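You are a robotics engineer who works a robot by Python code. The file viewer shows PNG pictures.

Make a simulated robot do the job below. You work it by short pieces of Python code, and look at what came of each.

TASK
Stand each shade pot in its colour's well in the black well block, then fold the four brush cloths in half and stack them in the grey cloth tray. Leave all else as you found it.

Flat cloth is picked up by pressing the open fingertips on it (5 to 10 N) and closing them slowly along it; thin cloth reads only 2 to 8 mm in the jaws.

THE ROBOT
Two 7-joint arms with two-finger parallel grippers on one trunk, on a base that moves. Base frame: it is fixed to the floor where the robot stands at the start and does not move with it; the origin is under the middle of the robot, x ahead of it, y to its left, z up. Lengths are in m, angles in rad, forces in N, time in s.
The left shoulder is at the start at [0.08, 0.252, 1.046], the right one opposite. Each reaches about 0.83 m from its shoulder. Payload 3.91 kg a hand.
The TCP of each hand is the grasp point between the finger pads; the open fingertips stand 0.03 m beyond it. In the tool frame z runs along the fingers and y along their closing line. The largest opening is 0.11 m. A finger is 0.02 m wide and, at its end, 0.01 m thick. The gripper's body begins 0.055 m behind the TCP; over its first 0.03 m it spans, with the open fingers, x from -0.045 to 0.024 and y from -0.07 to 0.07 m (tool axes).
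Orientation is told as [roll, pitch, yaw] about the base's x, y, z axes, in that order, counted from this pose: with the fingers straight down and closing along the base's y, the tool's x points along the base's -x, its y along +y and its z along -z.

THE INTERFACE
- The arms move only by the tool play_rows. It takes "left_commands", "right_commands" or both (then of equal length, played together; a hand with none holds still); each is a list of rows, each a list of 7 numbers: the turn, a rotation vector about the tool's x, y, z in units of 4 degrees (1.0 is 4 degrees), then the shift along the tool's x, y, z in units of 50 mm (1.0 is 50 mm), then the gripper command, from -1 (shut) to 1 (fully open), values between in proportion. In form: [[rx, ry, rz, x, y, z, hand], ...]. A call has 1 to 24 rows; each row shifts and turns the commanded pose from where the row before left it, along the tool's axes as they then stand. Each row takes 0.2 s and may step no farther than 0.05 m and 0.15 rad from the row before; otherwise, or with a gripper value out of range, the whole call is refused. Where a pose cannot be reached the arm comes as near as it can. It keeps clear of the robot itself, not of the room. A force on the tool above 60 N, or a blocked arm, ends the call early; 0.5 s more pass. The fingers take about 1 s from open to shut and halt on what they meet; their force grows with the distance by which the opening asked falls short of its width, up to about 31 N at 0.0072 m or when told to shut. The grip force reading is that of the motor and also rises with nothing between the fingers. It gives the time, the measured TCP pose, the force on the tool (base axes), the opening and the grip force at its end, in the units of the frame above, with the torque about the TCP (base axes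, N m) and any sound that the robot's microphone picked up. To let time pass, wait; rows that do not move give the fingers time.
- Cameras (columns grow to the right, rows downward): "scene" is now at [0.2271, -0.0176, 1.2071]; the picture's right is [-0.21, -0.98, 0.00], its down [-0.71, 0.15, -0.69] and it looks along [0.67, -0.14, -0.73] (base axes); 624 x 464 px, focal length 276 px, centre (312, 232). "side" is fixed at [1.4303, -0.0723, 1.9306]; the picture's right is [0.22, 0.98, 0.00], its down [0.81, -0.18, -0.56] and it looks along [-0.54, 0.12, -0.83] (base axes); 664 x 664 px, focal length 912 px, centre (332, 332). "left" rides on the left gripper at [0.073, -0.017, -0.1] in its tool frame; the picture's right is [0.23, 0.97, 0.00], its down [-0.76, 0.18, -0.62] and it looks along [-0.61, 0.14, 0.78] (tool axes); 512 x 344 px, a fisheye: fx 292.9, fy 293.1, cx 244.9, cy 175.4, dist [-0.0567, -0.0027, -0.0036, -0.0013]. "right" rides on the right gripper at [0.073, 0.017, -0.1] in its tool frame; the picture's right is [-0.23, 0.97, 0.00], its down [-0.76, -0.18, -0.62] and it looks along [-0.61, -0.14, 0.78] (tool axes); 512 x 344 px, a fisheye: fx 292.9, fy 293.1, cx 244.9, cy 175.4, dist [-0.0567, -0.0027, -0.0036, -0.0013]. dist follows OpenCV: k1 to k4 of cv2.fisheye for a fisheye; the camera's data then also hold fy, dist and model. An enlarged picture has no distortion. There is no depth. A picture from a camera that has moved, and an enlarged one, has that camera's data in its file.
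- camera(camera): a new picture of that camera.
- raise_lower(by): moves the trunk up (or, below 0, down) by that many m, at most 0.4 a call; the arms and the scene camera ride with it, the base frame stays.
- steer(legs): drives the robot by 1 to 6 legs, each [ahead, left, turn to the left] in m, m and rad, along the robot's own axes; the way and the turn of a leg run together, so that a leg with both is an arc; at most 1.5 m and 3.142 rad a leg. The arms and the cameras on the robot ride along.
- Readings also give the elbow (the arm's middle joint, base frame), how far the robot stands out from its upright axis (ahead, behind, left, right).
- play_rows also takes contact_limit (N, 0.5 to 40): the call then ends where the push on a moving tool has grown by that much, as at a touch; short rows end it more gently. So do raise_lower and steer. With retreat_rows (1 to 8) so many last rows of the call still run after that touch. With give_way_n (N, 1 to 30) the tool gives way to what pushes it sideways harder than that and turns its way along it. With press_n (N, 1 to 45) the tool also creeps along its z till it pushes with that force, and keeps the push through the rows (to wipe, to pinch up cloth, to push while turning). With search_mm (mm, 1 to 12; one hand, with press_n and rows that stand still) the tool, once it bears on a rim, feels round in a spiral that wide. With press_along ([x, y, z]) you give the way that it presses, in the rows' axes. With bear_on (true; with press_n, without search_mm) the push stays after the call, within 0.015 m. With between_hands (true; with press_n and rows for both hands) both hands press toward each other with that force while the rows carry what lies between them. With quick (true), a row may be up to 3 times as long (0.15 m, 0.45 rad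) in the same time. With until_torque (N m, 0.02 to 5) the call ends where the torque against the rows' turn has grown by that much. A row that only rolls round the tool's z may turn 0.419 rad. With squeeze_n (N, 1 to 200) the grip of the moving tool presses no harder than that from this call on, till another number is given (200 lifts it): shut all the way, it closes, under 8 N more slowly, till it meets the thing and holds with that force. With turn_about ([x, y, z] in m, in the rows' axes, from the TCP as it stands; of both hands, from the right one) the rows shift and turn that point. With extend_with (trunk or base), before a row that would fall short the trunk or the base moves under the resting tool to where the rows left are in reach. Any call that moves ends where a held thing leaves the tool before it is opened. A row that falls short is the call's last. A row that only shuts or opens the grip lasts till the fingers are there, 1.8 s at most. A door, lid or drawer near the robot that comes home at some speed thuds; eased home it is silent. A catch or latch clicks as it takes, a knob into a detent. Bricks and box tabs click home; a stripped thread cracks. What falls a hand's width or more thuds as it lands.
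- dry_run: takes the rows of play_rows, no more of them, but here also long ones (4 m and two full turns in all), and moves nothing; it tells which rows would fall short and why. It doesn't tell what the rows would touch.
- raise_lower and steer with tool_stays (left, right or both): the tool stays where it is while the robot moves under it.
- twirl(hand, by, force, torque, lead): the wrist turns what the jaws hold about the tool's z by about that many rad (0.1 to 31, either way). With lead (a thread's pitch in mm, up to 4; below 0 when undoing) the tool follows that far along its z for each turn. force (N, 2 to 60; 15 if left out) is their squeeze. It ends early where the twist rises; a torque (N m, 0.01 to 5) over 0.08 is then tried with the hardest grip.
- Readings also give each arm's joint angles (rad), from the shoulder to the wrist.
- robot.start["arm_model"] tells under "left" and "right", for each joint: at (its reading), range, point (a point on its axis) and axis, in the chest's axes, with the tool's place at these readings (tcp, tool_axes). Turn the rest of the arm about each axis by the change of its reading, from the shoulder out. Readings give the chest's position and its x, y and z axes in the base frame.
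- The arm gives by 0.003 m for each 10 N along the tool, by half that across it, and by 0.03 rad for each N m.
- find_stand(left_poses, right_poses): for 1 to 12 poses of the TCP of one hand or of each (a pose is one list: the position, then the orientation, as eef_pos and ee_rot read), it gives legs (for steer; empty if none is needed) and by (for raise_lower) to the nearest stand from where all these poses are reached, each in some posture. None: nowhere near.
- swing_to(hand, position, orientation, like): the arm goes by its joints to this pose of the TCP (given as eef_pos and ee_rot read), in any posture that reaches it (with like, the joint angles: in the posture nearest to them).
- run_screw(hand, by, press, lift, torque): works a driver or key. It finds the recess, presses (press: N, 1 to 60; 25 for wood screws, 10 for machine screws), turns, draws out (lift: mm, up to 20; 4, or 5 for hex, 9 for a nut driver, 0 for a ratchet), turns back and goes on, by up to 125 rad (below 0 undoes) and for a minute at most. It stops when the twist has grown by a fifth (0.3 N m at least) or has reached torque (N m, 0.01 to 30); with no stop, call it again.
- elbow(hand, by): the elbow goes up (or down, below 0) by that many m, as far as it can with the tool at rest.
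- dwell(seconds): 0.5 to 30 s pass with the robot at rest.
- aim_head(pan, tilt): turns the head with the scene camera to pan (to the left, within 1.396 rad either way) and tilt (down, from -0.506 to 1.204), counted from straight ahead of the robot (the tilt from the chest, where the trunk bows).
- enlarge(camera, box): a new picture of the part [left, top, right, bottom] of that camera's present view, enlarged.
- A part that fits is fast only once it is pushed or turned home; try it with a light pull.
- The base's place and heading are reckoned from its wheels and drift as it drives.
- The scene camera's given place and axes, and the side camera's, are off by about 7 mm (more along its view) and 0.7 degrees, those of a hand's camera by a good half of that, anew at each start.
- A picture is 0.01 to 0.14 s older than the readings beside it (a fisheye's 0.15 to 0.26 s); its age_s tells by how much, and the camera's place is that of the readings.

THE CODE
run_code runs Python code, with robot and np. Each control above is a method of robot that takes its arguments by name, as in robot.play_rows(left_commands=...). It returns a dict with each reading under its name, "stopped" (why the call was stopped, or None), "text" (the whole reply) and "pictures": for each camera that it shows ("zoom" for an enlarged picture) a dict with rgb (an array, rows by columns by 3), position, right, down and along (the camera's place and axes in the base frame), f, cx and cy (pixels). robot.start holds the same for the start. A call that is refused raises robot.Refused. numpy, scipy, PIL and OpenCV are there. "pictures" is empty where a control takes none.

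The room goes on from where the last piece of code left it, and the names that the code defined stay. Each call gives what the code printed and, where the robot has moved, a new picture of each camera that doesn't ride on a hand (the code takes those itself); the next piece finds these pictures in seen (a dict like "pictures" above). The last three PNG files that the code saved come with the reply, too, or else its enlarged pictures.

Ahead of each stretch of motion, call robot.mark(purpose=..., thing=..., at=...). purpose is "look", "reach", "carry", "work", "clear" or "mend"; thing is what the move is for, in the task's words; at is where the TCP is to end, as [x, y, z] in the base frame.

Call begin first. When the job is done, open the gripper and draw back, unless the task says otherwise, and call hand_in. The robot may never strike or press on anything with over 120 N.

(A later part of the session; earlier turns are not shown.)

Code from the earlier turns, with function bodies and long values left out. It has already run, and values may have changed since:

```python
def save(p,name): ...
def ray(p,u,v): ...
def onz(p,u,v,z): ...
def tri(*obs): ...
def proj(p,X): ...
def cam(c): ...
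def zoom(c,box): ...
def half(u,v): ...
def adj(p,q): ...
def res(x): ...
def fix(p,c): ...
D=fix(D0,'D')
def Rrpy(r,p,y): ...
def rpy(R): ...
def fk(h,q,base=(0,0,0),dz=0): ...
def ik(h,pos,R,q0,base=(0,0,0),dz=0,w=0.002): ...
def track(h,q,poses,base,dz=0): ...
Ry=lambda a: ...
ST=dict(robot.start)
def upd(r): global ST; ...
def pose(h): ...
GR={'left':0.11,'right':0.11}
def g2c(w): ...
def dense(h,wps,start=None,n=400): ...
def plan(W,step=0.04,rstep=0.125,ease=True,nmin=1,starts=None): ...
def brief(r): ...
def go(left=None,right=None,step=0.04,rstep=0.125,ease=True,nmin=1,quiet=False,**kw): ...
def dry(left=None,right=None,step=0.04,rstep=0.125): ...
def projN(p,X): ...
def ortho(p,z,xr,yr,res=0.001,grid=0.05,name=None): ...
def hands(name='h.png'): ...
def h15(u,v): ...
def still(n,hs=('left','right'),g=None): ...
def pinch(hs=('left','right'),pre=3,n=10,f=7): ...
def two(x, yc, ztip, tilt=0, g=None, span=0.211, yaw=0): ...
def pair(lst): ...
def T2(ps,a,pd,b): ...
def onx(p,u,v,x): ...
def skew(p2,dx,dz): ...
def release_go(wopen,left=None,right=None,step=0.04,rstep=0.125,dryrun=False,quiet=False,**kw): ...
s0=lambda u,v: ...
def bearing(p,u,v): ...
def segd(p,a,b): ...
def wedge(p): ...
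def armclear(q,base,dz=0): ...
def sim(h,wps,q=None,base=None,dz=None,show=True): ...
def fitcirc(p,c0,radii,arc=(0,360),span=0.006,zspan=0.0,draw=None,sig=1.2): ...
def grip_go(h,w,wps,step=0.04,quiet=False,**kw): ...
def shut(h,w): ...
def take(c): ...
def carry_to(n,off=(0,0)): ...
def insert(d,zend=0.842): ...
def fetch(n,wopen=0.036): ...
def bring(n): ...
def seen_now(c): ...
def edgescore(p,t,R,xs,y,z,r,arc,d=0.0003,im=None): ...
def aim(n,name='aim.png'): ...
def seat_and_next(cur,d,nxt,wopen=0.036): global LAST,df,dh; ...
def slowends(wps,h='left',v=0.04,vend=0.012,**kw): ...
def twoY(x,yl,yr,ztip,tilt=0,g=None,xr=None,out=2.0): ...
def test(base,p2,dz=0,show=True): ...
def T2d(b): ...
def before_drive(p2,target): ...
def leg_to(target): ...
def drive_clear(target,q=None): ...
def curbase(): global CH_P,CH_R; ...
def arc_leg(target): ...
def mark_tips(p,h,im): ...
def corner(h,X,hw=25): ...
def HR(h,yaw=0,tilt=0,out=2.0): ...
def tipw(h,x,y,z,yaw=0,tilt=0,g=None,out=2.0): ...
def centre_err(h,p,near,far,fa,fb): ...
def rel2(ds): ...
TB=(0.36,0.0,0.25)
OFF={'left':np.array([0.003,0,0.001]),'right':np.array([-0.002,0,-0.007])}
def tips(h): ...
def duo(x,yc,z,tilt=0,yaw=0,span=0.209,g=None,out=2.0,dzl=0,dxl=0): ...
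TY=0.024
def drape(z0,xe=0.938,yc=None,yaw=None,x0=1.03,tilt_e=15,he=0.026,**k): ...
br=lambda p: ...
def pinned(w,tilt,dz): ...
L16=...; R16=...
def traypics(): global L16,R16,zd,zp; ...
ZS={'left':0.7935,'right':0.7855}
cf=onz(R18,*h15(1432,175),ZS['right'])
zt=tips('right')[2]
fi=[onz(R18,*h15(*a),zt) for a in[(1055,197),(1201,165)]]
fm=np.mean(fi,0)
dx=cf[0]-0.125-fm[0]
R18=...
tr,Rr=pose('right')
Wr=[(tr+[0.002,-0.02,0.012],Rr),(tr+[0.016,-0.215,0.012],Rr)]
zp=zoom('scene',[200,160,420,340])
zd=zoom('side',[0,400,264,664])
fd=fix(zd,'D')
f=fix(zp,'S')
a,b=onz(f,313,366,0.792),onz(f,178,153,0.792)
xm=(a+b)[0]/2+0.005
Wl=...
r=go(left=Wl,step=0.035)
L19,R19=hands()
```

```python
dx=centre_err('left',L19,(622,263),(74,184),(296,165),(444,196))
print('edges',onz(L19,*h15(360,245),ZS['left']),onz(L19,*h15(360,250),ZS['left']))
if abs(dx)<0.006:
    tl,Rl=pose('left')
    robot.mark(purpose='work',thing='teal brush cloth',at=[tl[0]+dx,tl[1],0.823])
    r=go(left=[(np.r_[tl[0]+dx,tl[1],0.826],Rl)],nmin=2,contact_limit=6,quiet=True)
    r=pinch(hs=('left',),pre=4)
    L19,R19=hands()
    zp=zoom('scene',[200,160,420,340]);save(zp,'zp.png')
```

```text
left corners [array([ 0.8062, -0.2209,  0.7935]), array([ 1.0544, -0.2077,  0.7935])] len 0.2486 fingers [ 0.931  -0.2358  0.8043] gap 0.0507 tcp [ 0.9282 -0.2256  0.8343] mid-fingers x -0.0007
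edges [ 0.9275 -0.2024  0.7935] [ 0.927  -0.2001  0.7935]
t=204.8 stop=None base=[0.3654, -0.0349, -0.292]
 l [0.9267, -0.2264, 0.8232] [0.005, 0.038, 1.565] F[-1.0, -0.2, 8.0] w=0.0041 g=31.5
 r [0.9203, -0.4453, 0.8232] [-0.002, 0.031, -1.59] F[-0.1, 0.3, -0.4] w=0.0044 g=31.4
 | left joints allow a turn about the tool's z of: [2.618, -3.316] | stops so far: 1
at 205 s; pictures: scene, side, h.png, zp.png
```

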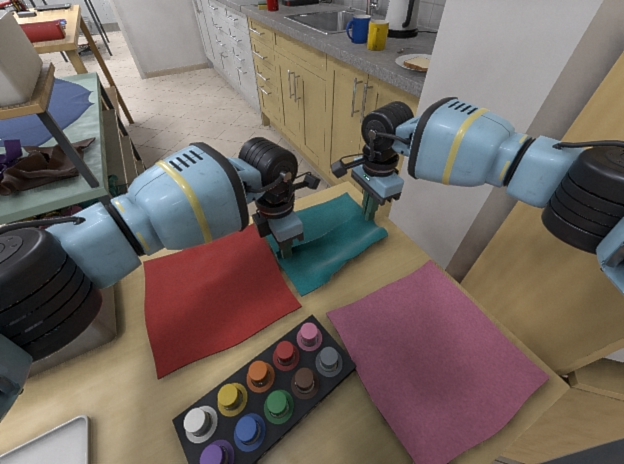

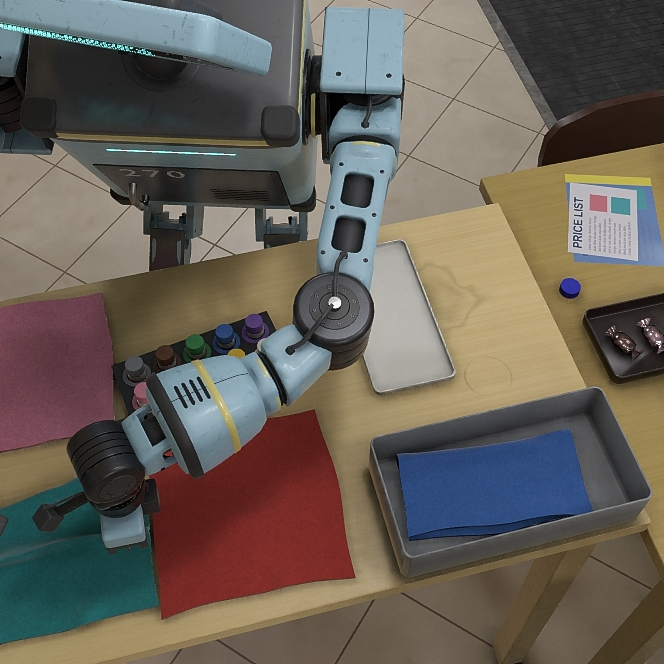

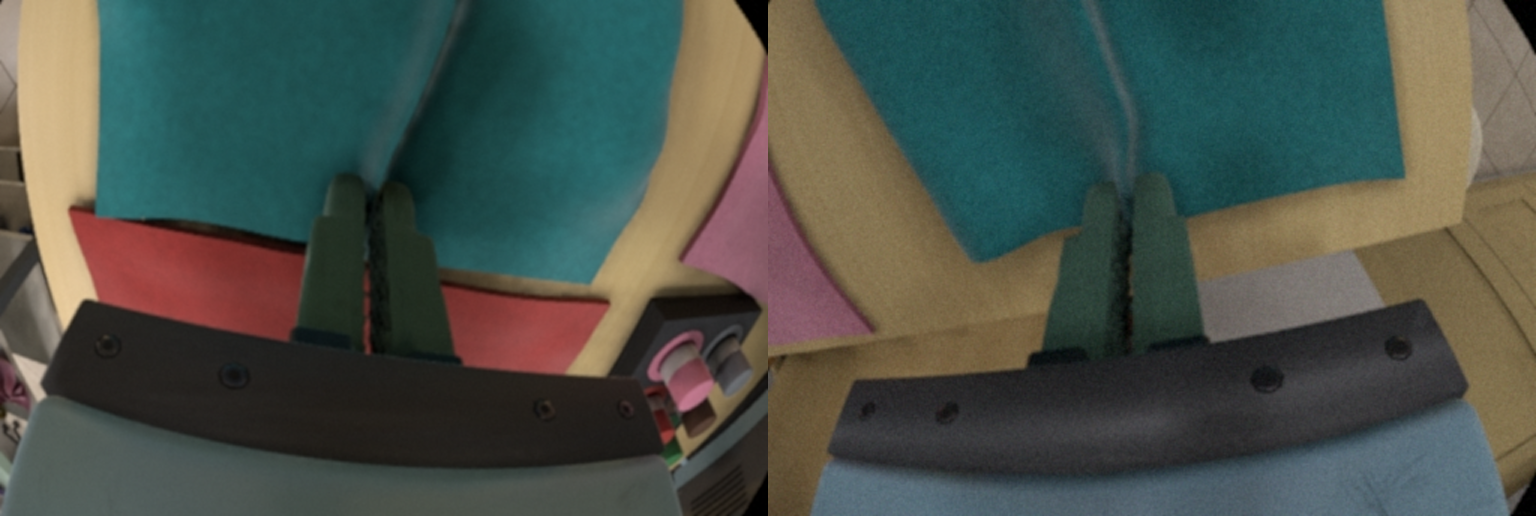

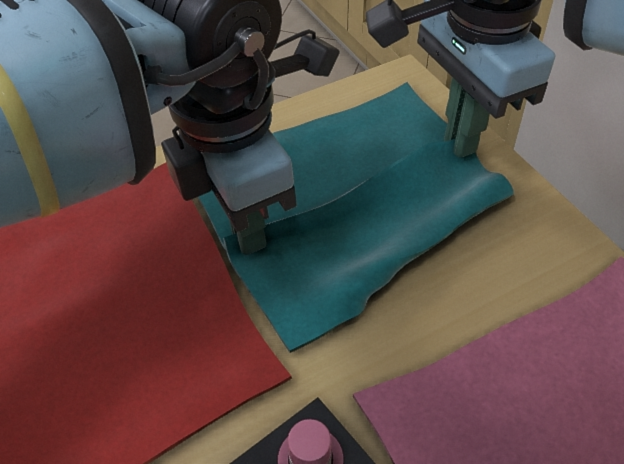

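```python
tl,Rl=pose('left');tr,Rr=pose('right');print(tips('left'),tips('right'))
ds=[(0.004,0,0.03),(0.012,0,0.11),(0.026,0.035,0.205)]
W=dict(left=[(tl+np.array(d),Rl) for d in ds],right=[(tr+np.array(d)-[0,0,0.008],Rr) for d in ds])
sim('right',W['right'])
tx=robot.dry_run(**plan(W,0.022))['text'];print(tx)
if 'every row' in tx:
    robot.mark(purpose='work',thing='teal brush cloth',at=list(W['left'][-1][0]))
    r=go(**W,step=0.022)
    zp=zoom('scene',[220,110,400,250]);save(br(zp),'zp.png')
    zd=zoom('side',[0,440,210,650]);save(br(zd),'zd.png')
```

```text
[ 0.9265 -0.2275  0.7932] [ 0.9203 -0.4444  0.7932]
right [ 0.924 -0.445  0.845] err 0.0000 [ 2.    0.48 -1.53  1.04 -1.62  1.51 -1.27] elbow [ 0.622 -0.507  1.055] clear min 0.121 end 0.124
right [ 0.932 -0.445  0.925] err 0.0000 [ 2.12  0.45 -1.5   1.   -1.57  1.64 -1.29] elbow [ 0.629 -0.501  1.094] clear min 0.125 end 0.132
right [ 0.946 -0.41   1.02 ] err 0.0000 [ 2.27  0.32 -1.46  0.85 -1.53  1.78 -1.29] elbow [ 0.649 -0.462  1.143] clear min 0.137 end 0.167
every row is in reach
t=207.5 stop=None base=[0.3654, -0.0349, -0.292]
 l [0.9534, -0.1909, 1.0246] [0.007, 0.04, 1.569] F[-0.1, 0.2, 0.2] w=0.0041 g=30.5
 r [0.9471, -0.4113, 1.0203] [-0.002, 0.035, -1.59] F[0.2, 0.3, -0.5] w=0.0044 g=30.9
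 | left joints allow a turn about the tool's z of: [2.618, -3.316] | right joints allow a turn about the tool's z of: [4.189, -1.571] | stops so far: 1
at 208 s; pictures: scene, side, zp.png, zd.png
```

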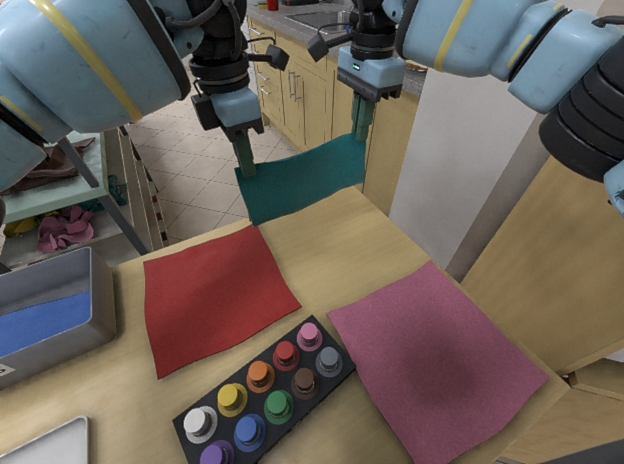

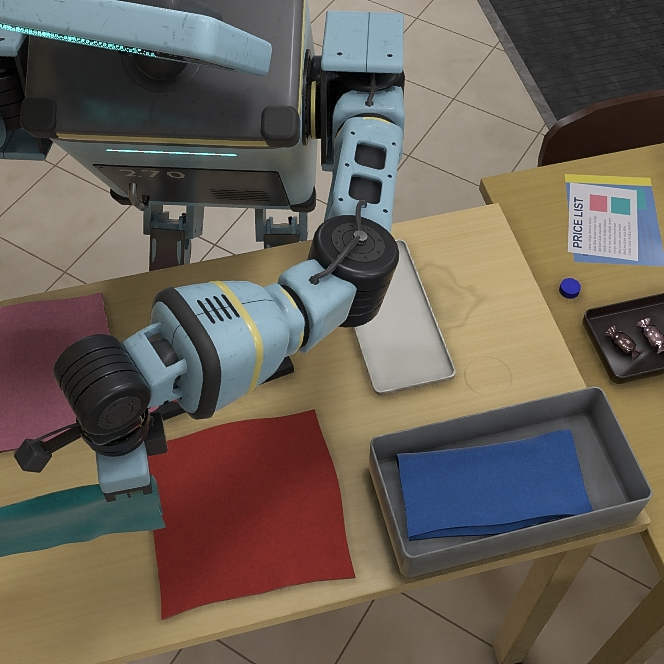

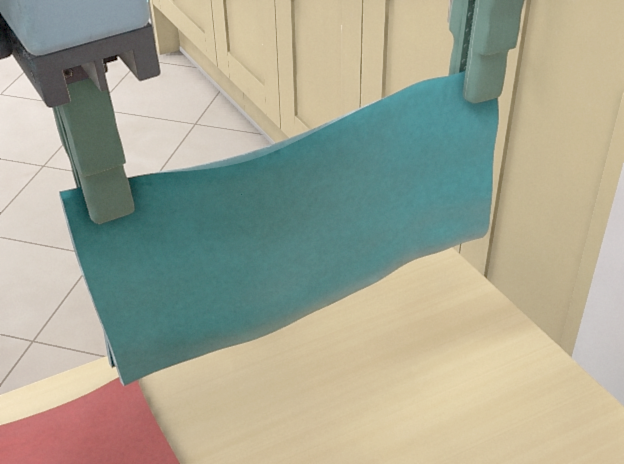

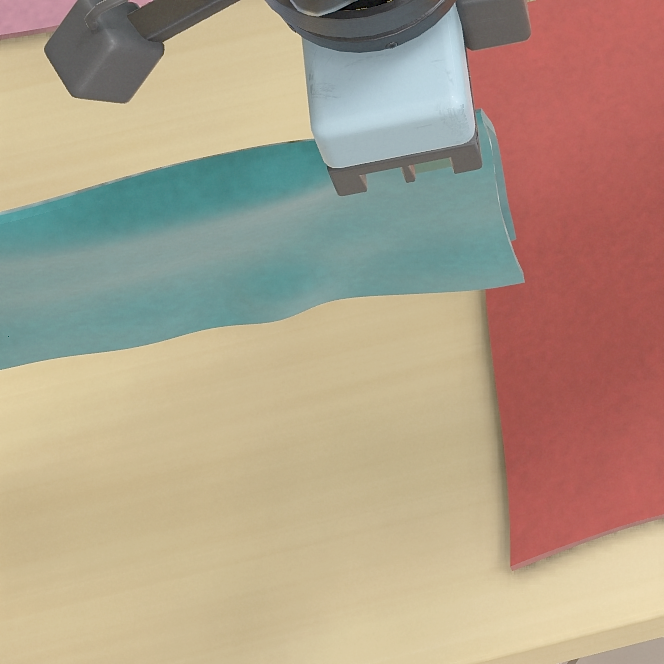

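```python
robot.mark(purpose='carry',thing='teal brush cloth',at=[0.96,0.18,1.025])
r=upd(robot.steer(legs=[arc_leg(TB)]));brief(r)
zp=zoom('scene',[100,110,400,335]);save(br(zp),'zp.png')
u,v=proj(D,tips('right')-[0,0,0.05]);zd=zoom('side',[u-50,v-50,u+50,v+50]);save(br(zd),'zd.png')
u,v=proj(fix(seen['scene'],'S'),tips('right')-[0,0,0.05]);ze=zoom('scene',[335,120,390,200]);save(br(ze),'ze.png')
```

```text
t=210.4 stop=None base=[0.3599, -0.0014, 0.253]
 l [0.9419, 0.1741, 1.0247] [0.007, 0.04, 2.119] F[-0.1, 0.0, 0.1] w=0.0041 g=31.2
 r [1.0513, -0.0181, 1.0201] [-0.002, 0.035, -1.044] F[0.0, 0.2, -0.4] w=0.0041 g=31.3
 | stops so far: 1
at 211 s; pictures: scene, side, zp.png, zd.png, ze.png
```

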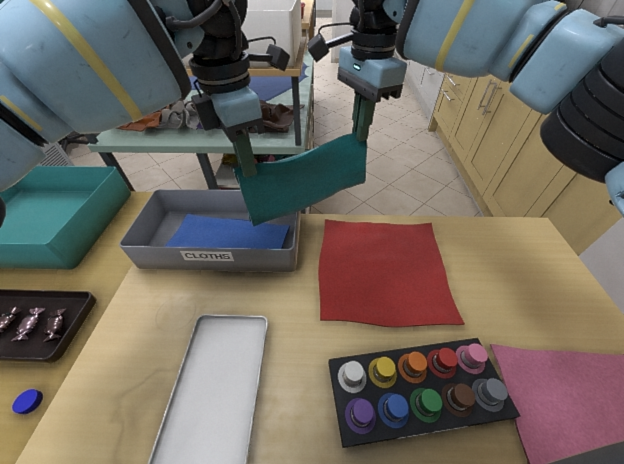

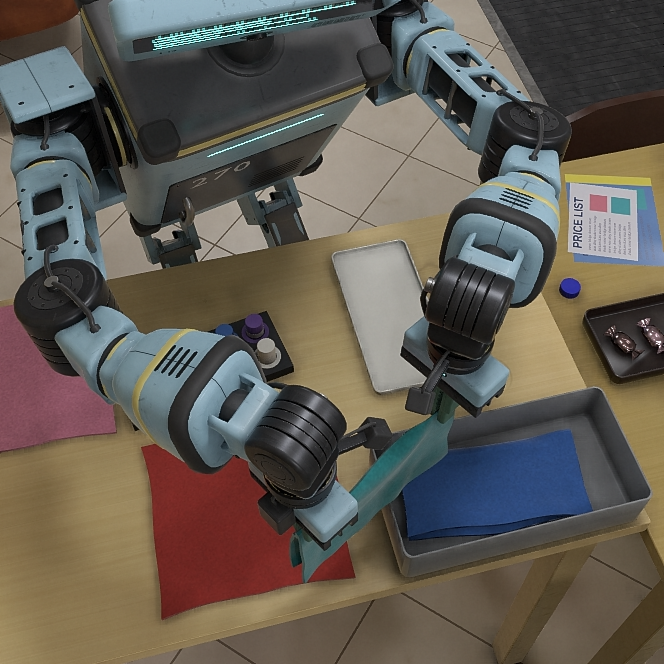

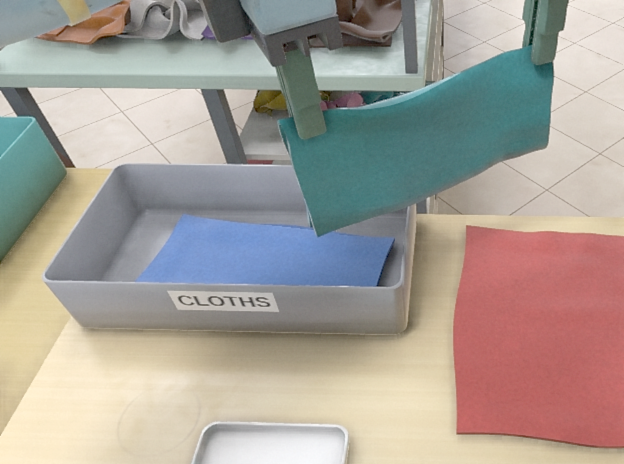

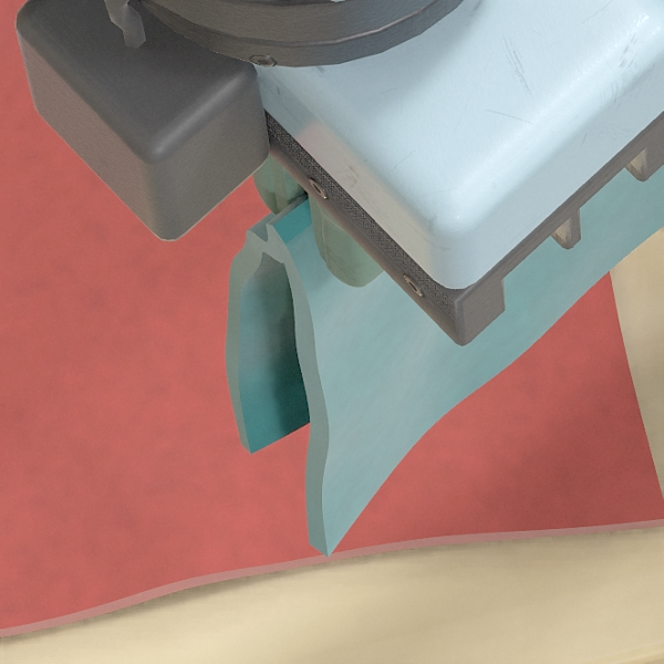

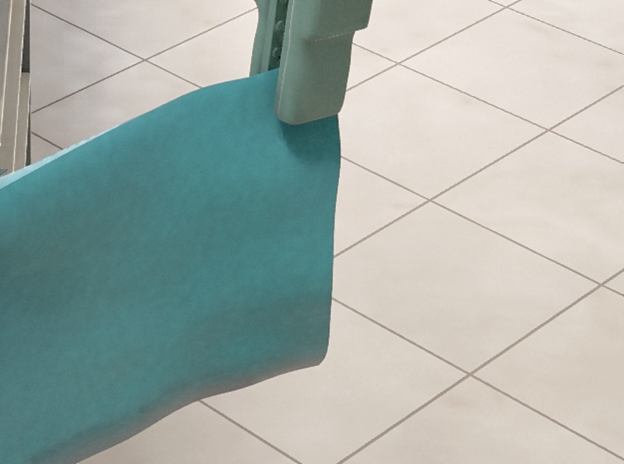

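```python
f=fix(zp,'S')
print([onz(f,*a,0.861) for a in[(44,276),(54,281),(392,287),(404,280),(127,164),(250,165)]])
print('blue',[onz(f,*a,0.80) for a in[(183,214),(393,238)]])
SP=float(np.linalg.norm((tips('left')-OFF['left']-tips('right')+OFF['right'])[:2]));print(SP,tips('left'),tips('right'))
def rim_in(yc,SP,first):
    k=dict(span=SP)
    return pair(first+[duo(1.082,yc-0.01,0.985,38,TY+0.02,**k),duo(1.09,yc,0.955,40,TY,**k),duo(1.08,yc,0.922,39,TY,**k),duo(1.05,yc,0.898,37,TY,**k),duo(1.012,yc,0.874,34,TY,**k)])
yc=0.25;SP=0.2175
W=rim_in(yc,SP,[duo(1.03,0.16,0.997,17,0.3,span=SP)])
sim('left',W['left']);sim('right',W['right'])
print(len(plan(W,0.022,0.09)['left_commands']),robot.dry_run(**plan(W,0.022,0.09))['text'])
```

```text
[array([0.8904, 0.4247, 0.861 ]), array([0.8851, 0.4125, 0.861 ]), array([0.8936, 0.108 , 0.861 ]), array([0.9022, 0.0982, 0.861 ]), array([1.0524, 0.4187, 0.861 ]), array([1.0573, 0.2828, 0.861 ])]
blue [array([1.0394, 0.372 , 0.8   ]), array([1.0129, 0.1245, 0.8   ])]
0.221417609816702 [0.9423 0.173  0.9947] [ 1.0507 -0.0172  0.9901]
left [0.992 0.262 1.027] err 0.0000 [ 2.24  0.22 -1.42  1.04 -1.75  1.58 -0.73] elbow [0.669 0.389 1.138] 
left [1.062 0.349 1.01 ] err 0.0000 [ 2.15  0.37 -1.4   1.   -1.88  1.13 -1.14] elbow [0.652 0.432 1.107] 
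left [1.071 0.359 0.979] err 0.0000 [ 2.09  0.37 -1.4   0.97 -1.9   1.03 -1.18] elbow [0.651 0.434 1.089] 
left [1.062 0.359 0.946] err 0.0000 [ 2.05  0.41 -1.42  1.04 -1.92  1.01 -1.14] elbow [0.645 0.443 1.073] 
left [1.032 0.359 0.923] err 0.0000 [ 2.01  0.49 -1.45  1.2  -1.96  1.03 -1.05] elbow [0.627 0.467 1.063] 
left [0.996 0.359 0.9  ] err 0.0000 [ 1.99  0.58 -1.47  1.36 -1.98  1.07 -0.97] elbow [0.607 0.489 1.056] 
right [1.052 0.053 1.019] err 0.0000 [ 2.25  0.32 -1.46  1.09 -1.7   1.53 -0.84] elbow [ 0.825 -0.216  1.137] clear min 0.346 end 0.346
right [1.066 0.129 1.002] err 0.0000 [ 2.23  0.15 -1.58  1.12 -2.07  1.36 -0.35] elbow [ 0.82  -0.161  1.129] clear min 0.346 end 0.346
right [1.071 0.14  0.971] err 0.0000 [ 2.19  0.12 -1.62  1.09 -2.14  1.31 -0.29] elbow [ 0.819 -0.15   1.113] clear min 0.346 end 0.346
right [1.062 0.14  0.938] err 0.0000 [ 2.14  0.13 -1.64  1.13 -2.16  1.3  -0.24] elbow [ 0.821 -0.153  1.098] clear min 0.346 end 0.346
right [1.033 0.14  0.915] err 0.0000 [ 2.11  0.16 -1.65  1.25 -2.17  1.33 -0.15] elbow [ 0.823 -0.162  1.088] clear min 0.346 end 0.346
right [0.996 0.14  0.892] err 0.0000 [ 2.08  0.18 -1.66  1.37 -2.16  1.38 -0.07] elbow [ 0.824 -0.17   1.078] clear min 0.346 end 0.346
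18 every row is in reach
at 212 s; pictures: scene, side
```

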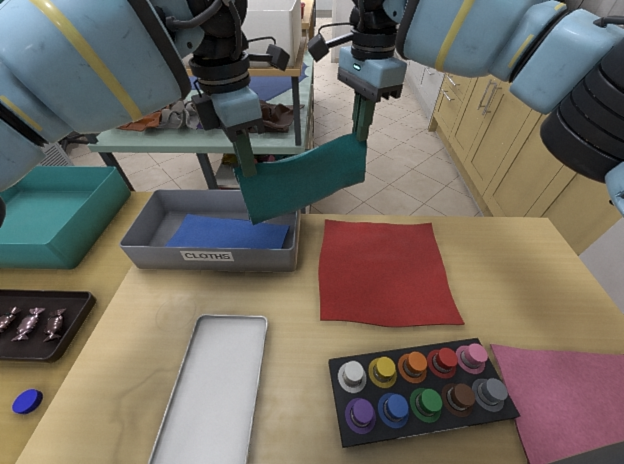

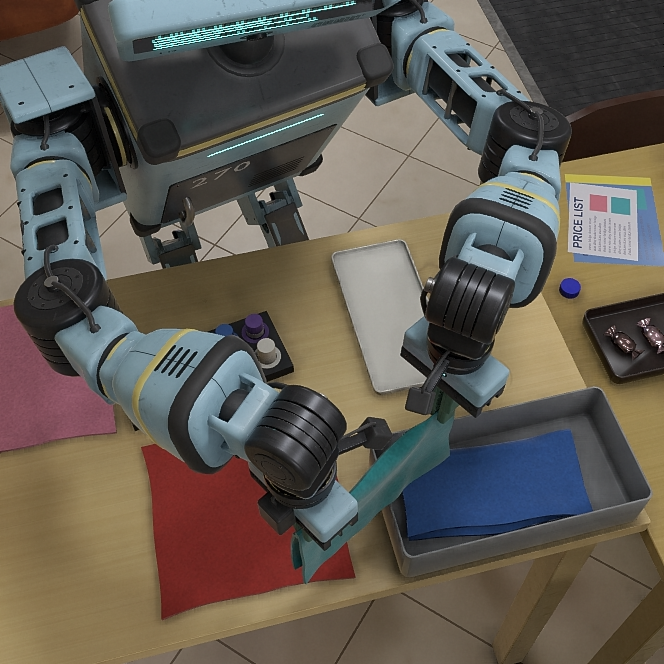

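```python
yc=0.248;SP=0.22
W=rim_in(yc,SP,[duo(1.03,0.16,0.997,17,0.3,span=SP)])
robot.mark(purpose='carry',thing='teal brush cloth',at=list(duo(0.943,yc,0.832,25,TY,span=SP)[0][0]))
r=go(**W,step=0.022,rstep=0.09)
zd=zoom('side',[380,430,664,640]);save(br(zd),'zd.png')
za=zoom('side',[395,500,485,590]);zb=zoom('side',[560,465,650,555]);save(np.hstack([br(za),br(zb)]),'zz.png')
```

```text
t=215.9 stop=None base=[0.3599, -0.0014, 0.253]
 l [0.9948, 0.3581, 0.8999] [-0.595, 0.026, 1.573] F[-0.5, 0.6, 0.0] w=0.0039 g=30.8
 r [0.9963, 0.1362, 0.892] [0.599, 0.024, -1.524] F[0.2, 0.2, -0.2] w=0.0041 g=30.9
 | left joints allow a turn about the tool's z of: [2.094, -4.538] | right joints allow a turn about the tool's z of: [3.491, -2.967] | stops so far: 1
at 217 s; pictures: scene, side, zd.png, zz.png
```

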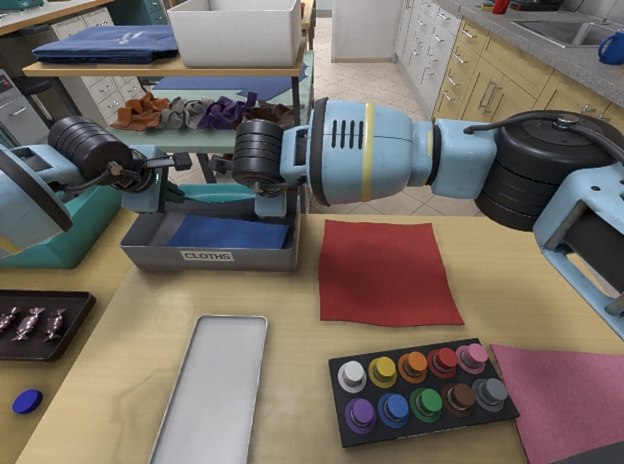

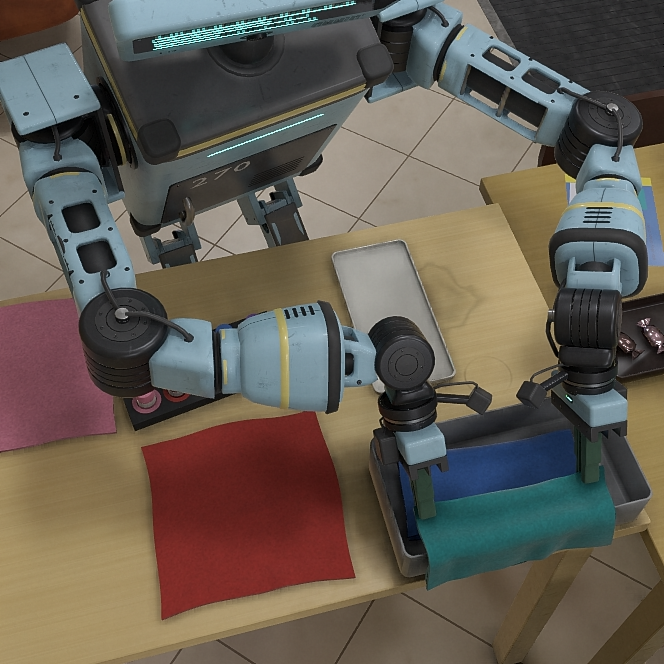

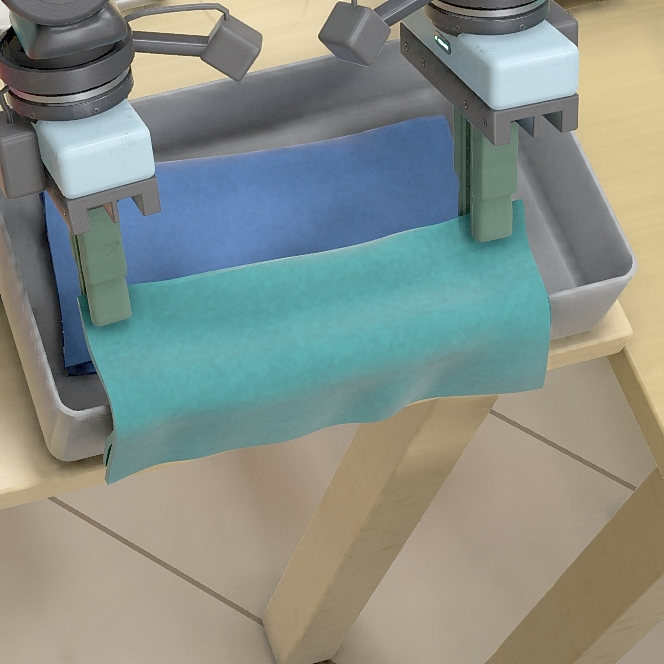

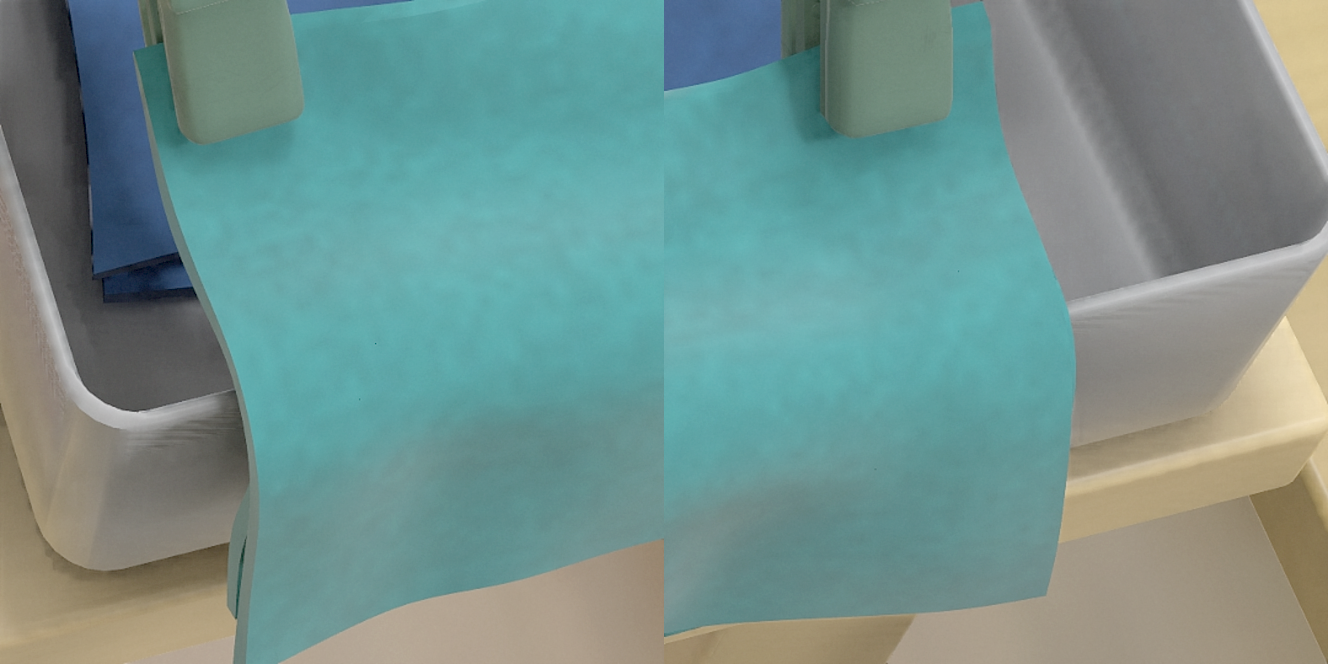

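```python
k=dict(span=SP)
W=pair([duo(0.98,yc,0.851,32,TY,**k),duo(0.955,yc,0.837,28,TY,**k),duo(0.938,yc,0.832,25,TY,**k)])
r=go(**W,step=0.012)
traypics()
```

```text
t=219.2 stop=None base=[0.3599, -0.0014, 0.253]
 l [0.9269, 0.3587, 0.8607] [-0.435, 0.035, 1.581] F[-0.5, 0.2, 0.0] w=0.0039 g=31.0
 r [0.9252, 0.1374, 0.8522] [0.434, 0.033, -1.536] F[0.3, 0.1, -0.5] w=0.0041 g=31.0
 | left joints allow a turn about the tool's z of: [2.094, -4.538] | right joints allow a turn about the tool's z of: [3.491, -3.142] | stops so far: 1
at 219 s; pictures: scene, side, zp.png, zd.png, h.png
```

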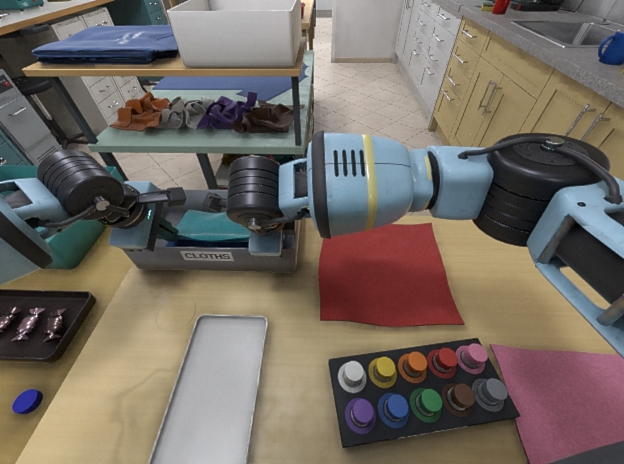

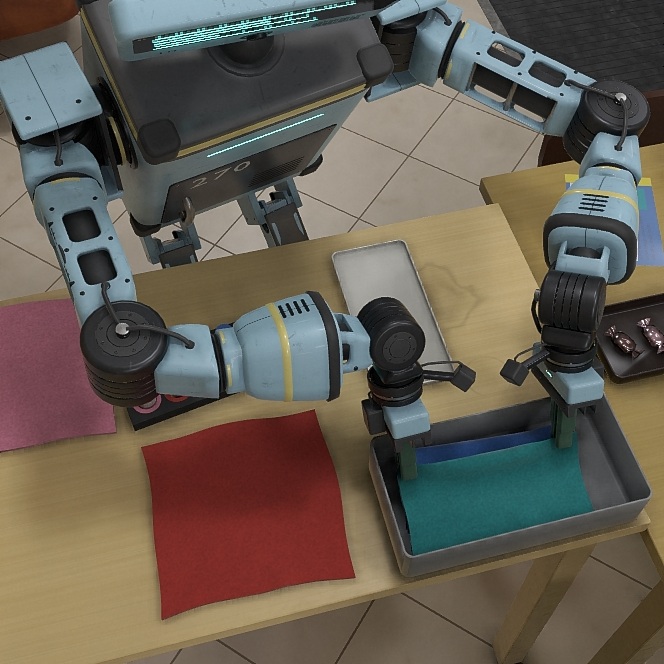

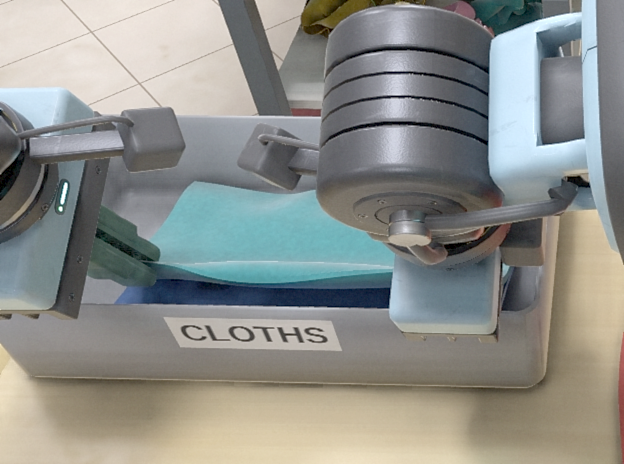

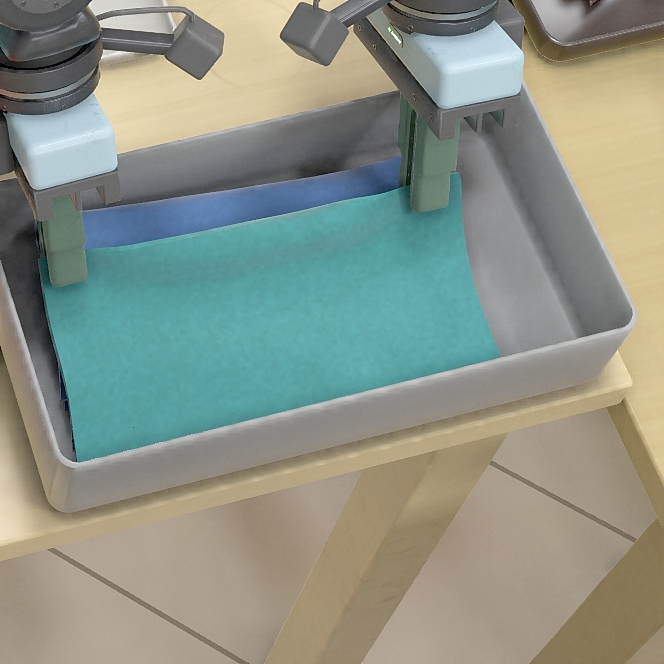

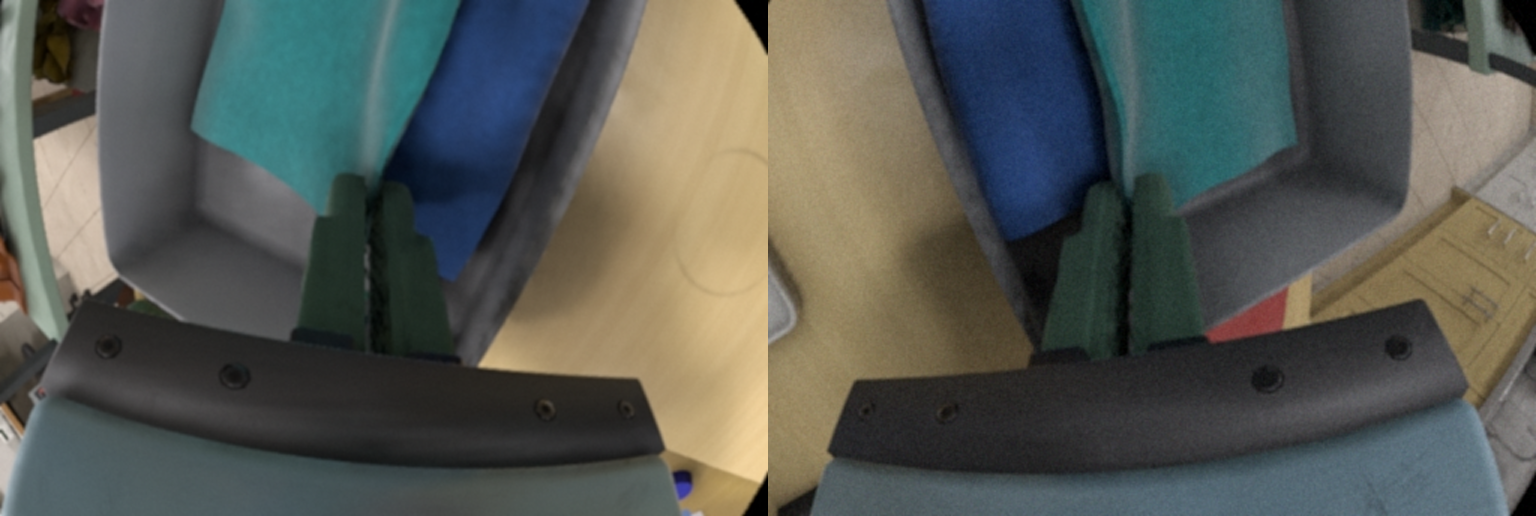

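```python
za=zoom('side',[388,500,448,560]);save(br(za),'zz.png')
print(onz(L16,*h15(192,128),0.805),onz(R16,*h15(1297,146),0.797),'rims',onz(L16,*h15(540,255),0.862),onz(R16,*h15(980,270),0.854),tips('left'),tips('right'))
```

```text
[1.0512 0.3733 0.805 ] [1.0392 0.1199 0.797 ] rims [0.8868 0.3339 0.862 ] [0.8841 0.1535 0.854 ] [0.9396 0.3579 0.8335] [0.9378 0.1387 0.825 ]
at 219 s; pictures: zz.png
```

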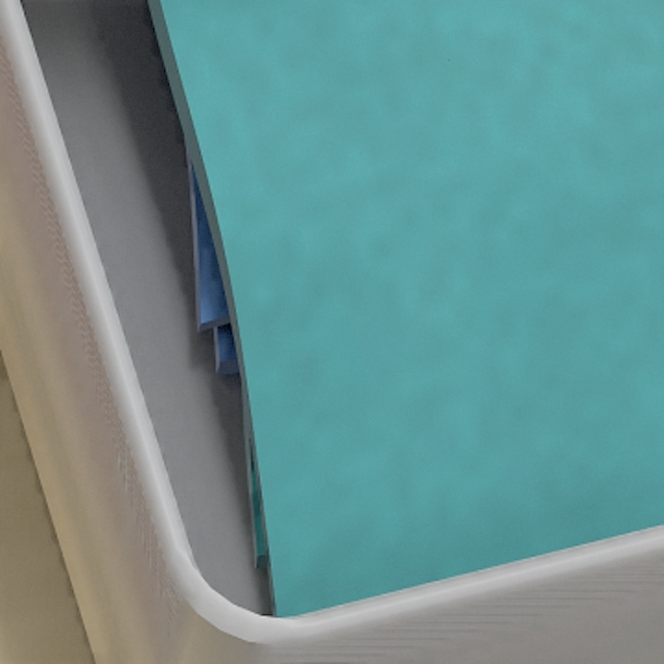

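```python
r=go(**pair([duo(0.931,yc,0.828,19,TY,**k)]),step=0.01,nmin=2,quiet=True)
zq=zoom('scene',[300,205,490,345]);save(zq,'zq.png');f=fix(zq,'S')
Sn=fix(cam('scene'),'S');rc=[onz(Sn,*a,0.792) for a in[(320,320),(325,220),(464,323),(432,223)]];print(rc)
W=pair([duo(0.927,yc,0.86,15,TY,**k),duo(0.925,yc-0.04,0.892,9,0.02,g=0.025,**k),duo(0.922,-0.045,0.89,0,0,g=0.05,span=0.217),duo(0.92,-0.076,0.85,0,0,span=0.217),duo(0.92,-0.076,0.805,0,0,span=0.217)])
sim('left',W['left']);sim('right',W['right'])
if release_go(0.016,**W,dryrun=True,step=0.03,rstep=0.1):
    robot.mark(purpose='clear',thing='teal brush cloth',at=list(W['left'][1][0]))
    W1={h:w[:2] for h,w in W.items()}
    rows=None
    old=dict(GR);GR['left']=GR['right']=0.016;rows=plan(W,0.03,0.1);print(len(rows['left_commands']))
    r=upd(robot.play_rows(**{h+'_commands':[[0,0,0,0,0,0,g2c(0.016)]] for h in('left','right')}))
    robot.mark(purpose='reach',thing='red brush cloth',at=list(W['left'][-1][0]))
    r=go(**W,step=0.03,rstep=0.1)
    L20,R20=hands()
    zd=zoom('side',[380,380,664,620]);save(br(zd),'zd.png')
```

```text
[array([0.7926, 0.0462, 0.792 ]), array([1.0426, 0.0432, 0.792 ]), array([ 0.8003, -0.2038,  0.792 ]), array([ 1.0451, -0.207 ,  0.792 ])]
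left [0.92  0.359 0.89 ] err 0.0000 [ 2.01  0.64 -1.46  1.47 -1.77  1.37 -0.98] elbow [0.594 0.502 1.063] 
left [0.921 0.319 0.923] err 0.0000 [ 2.07  0.52 -1.45  1.39 -1.68  1.52 -0.95] elbow [0.622 0.474 1.082] 
left [0.925 0.065 0.921] err 0.0000 [ 2.1  -0.11 -1.47  0.99 -1.61  1.62 -0.73] elbow [0.699 0.28  1.088] 
left [0.923 0.034 0.881] err 0.0000 [ 2.04 -0.2  -1.51  0.92 -1.65  1.56 -0.72] elbow [0.698 0.252 1.068] 
left [0.923 0.034 0.836] err 0.0000 [ 1.97 -0.21 -1.55  0.89 -1.68  1.5  -0.73] elbow [0.696 0.249 1.045] 
right [0.92  0.137 0.882] err 0.0000 [ 2.04  0.2  -1.55  1.46 -1.89  1.51 -0.07] elbow [ 0.825 -0.176  1.068] clear min 0.346 end 0.346
right [0.921 0.097 0.915] err 0.0000 [ 2.08  0.31 -1.49  1.51 -1.75  1.59 -0.14] elbow [ 0.829 -0.212  1.081] clear min 0.346 end 0.346
right [ 0.92  -0.155  0.913] err 0.0000 [ 2.03  0.99 -1.43  1.86 -1.57  1.63 -0.44] elbow [ 0.763 -0.426  1.077] clear min 0.272 end 0.272
right [ 0.918 -0.186  0.873] err 0.0000 [ 1.96  1.07 -1.46  1.89 -1.63  1.54 -0.5 ] elbow [ 0.744 -0.447  1.064] clear min 0.252 end 0.252
right [ 0.918 -0.186  0.828] err 0.0000 [ 1.89  1.06 -1.5   1.86 -1.69  1.45 -0.51] elbow [ 0.744 -0.445  1.049] clear min 0.252 end 0.253
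17 every row is in reach
16
t=224.5 stop=None base=[0.3599, -0.0014, 0.253]
 l [0.922, 0.0338, 0.8349] [0.002, 0.032, 1.567] F[-0.3, 0.2, 0.5] w=0.0490 g=0.0
 r [0.9172, -0.1858, 0.8283] [0.003, 0.035, -1.569] F[-0.1, 0.1, -0.1] w=0.0490 g=0.1
 | left joints allow a turn about the tool's z of: [2.269, -3.665] | right joints allow a turn about the tool's z of: [3.491, -2.443] | stops so far: 1
at 224 s; pictures: scene, side, zq.png, h.png, zd.png
```

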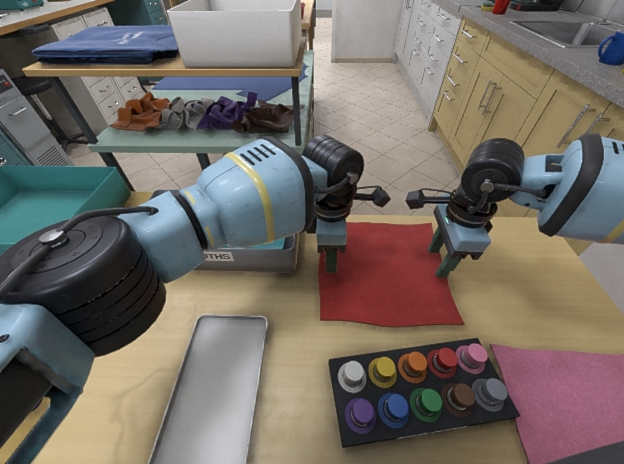

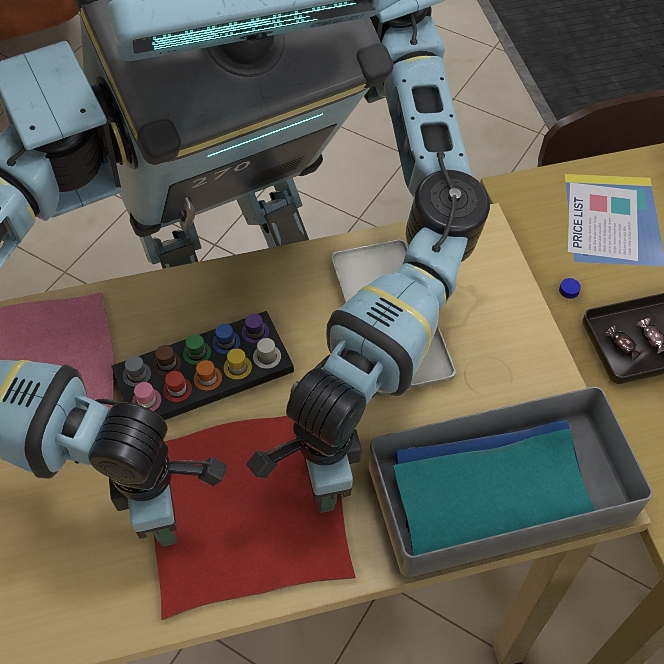

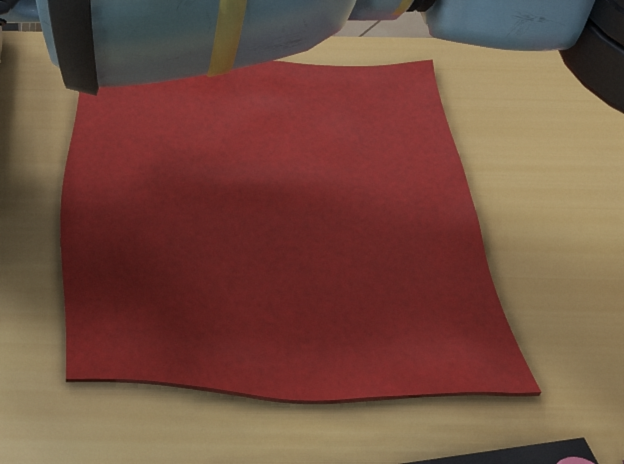

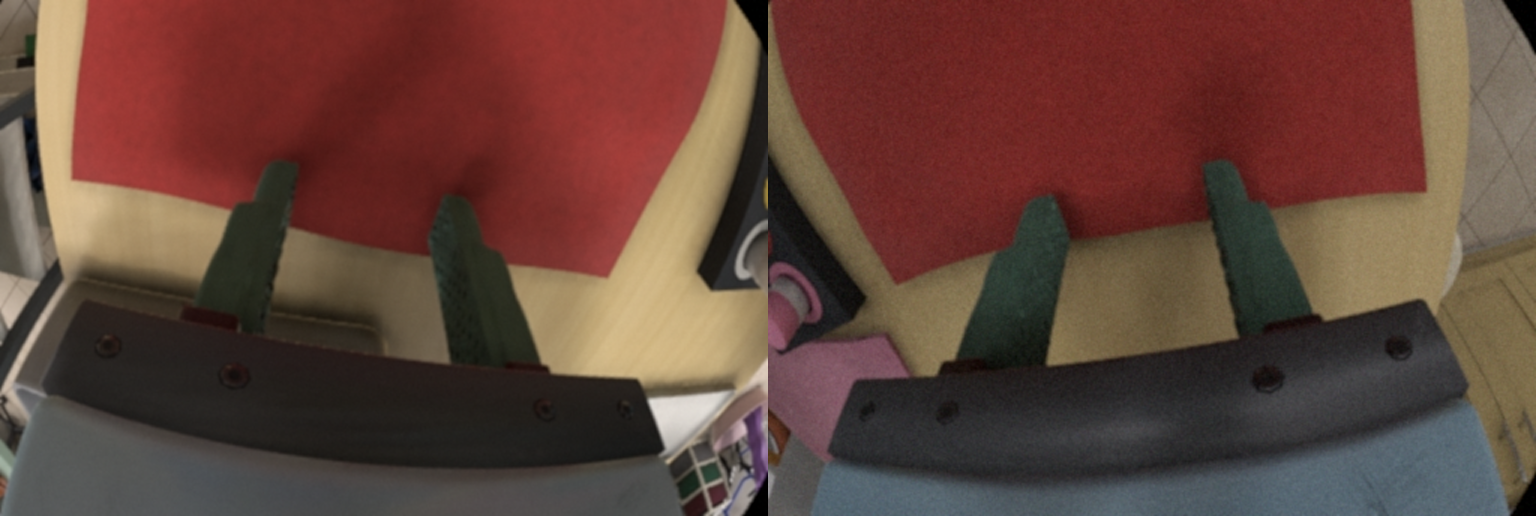

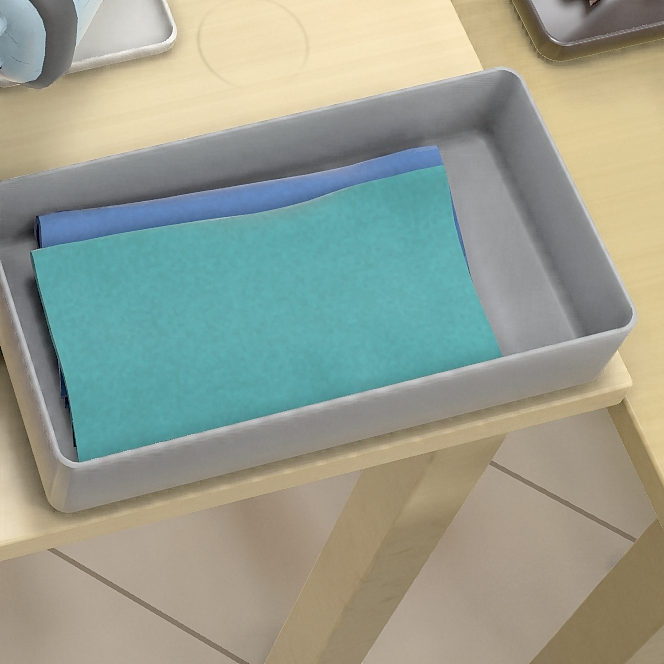

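```python
dl=centre_err('left',L20,(609,278),(71,179),(298,165),(444,196))
dr_=centre_err('right',R20,(897,284),(1427,192),(1054,197),(1202,165))
print('edges',onz(L20,*h15(360,244),ZS['left']),onz(R20,*h15(1140,231),ZS['right']))
if max(abs(dl),abs(dr_))<0.008:
    tl,Rl=pose('left');tr,Rr=pose('right')
    robot.mark(purpose='work',thing='red brush cloth',at=[tl[0]+dl,tl[1],0.823])
    r=go(left=[(np.r_[tl[0]+dl,tl[1],0.8255],Rl)],right=[(np.r_[tr[0]+dr_,tr[1],0.818],Rr)],nmin=2,contact_limit=6,quiet=True)
    r=pinch(pre=4)
    L21,R21=hands()
```

```text
left corners [array([0.8025, 0.0488, 0.7935]), array([1.051 , 0.0492, 0.7935])] len 0.2484 fingers [0.925  0.0234 0.8049] gap 0.0501 tcp [0.922  0.0338 0.8349] mid-fingers x 0.0018
right corners [array([ 0.7917, -0.2063,  0.7855]), array([ 1.0453, -0.2104,  0.7855])] len 0.2537 fingers [ 0.9163 -0.1763  0.7983] gap 0.0520 tcp [ 0.9172 -0.1858  0.8283] mid-fingers x 0.0022
edges [0.922  0.0569 0.7935] [ 0.9146 -0.205   0.7855]
t=233.5 stop=None base=[0.3599, -0.0014, 0.253]
 l [0.9235, 0.0327, 0.8227] [0.005, 0.035, 1.566] F[-1.6, -0.6, 7.5] w=0.0064 g=6.7
 r [0.9195, -0.185, 0.8154] [0.003, 0.037, -1.567] F[-0.6, 0.9, 6.7] w=0.0046 g=30.8
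 | left joints allow a turn about the tool's z of: [2.094, -3.84] | right joints allow a turn about the tool's z of: [3.491, -2.443] | stops so far: 1
at 234 s; pictures: scene, side, h.png
```

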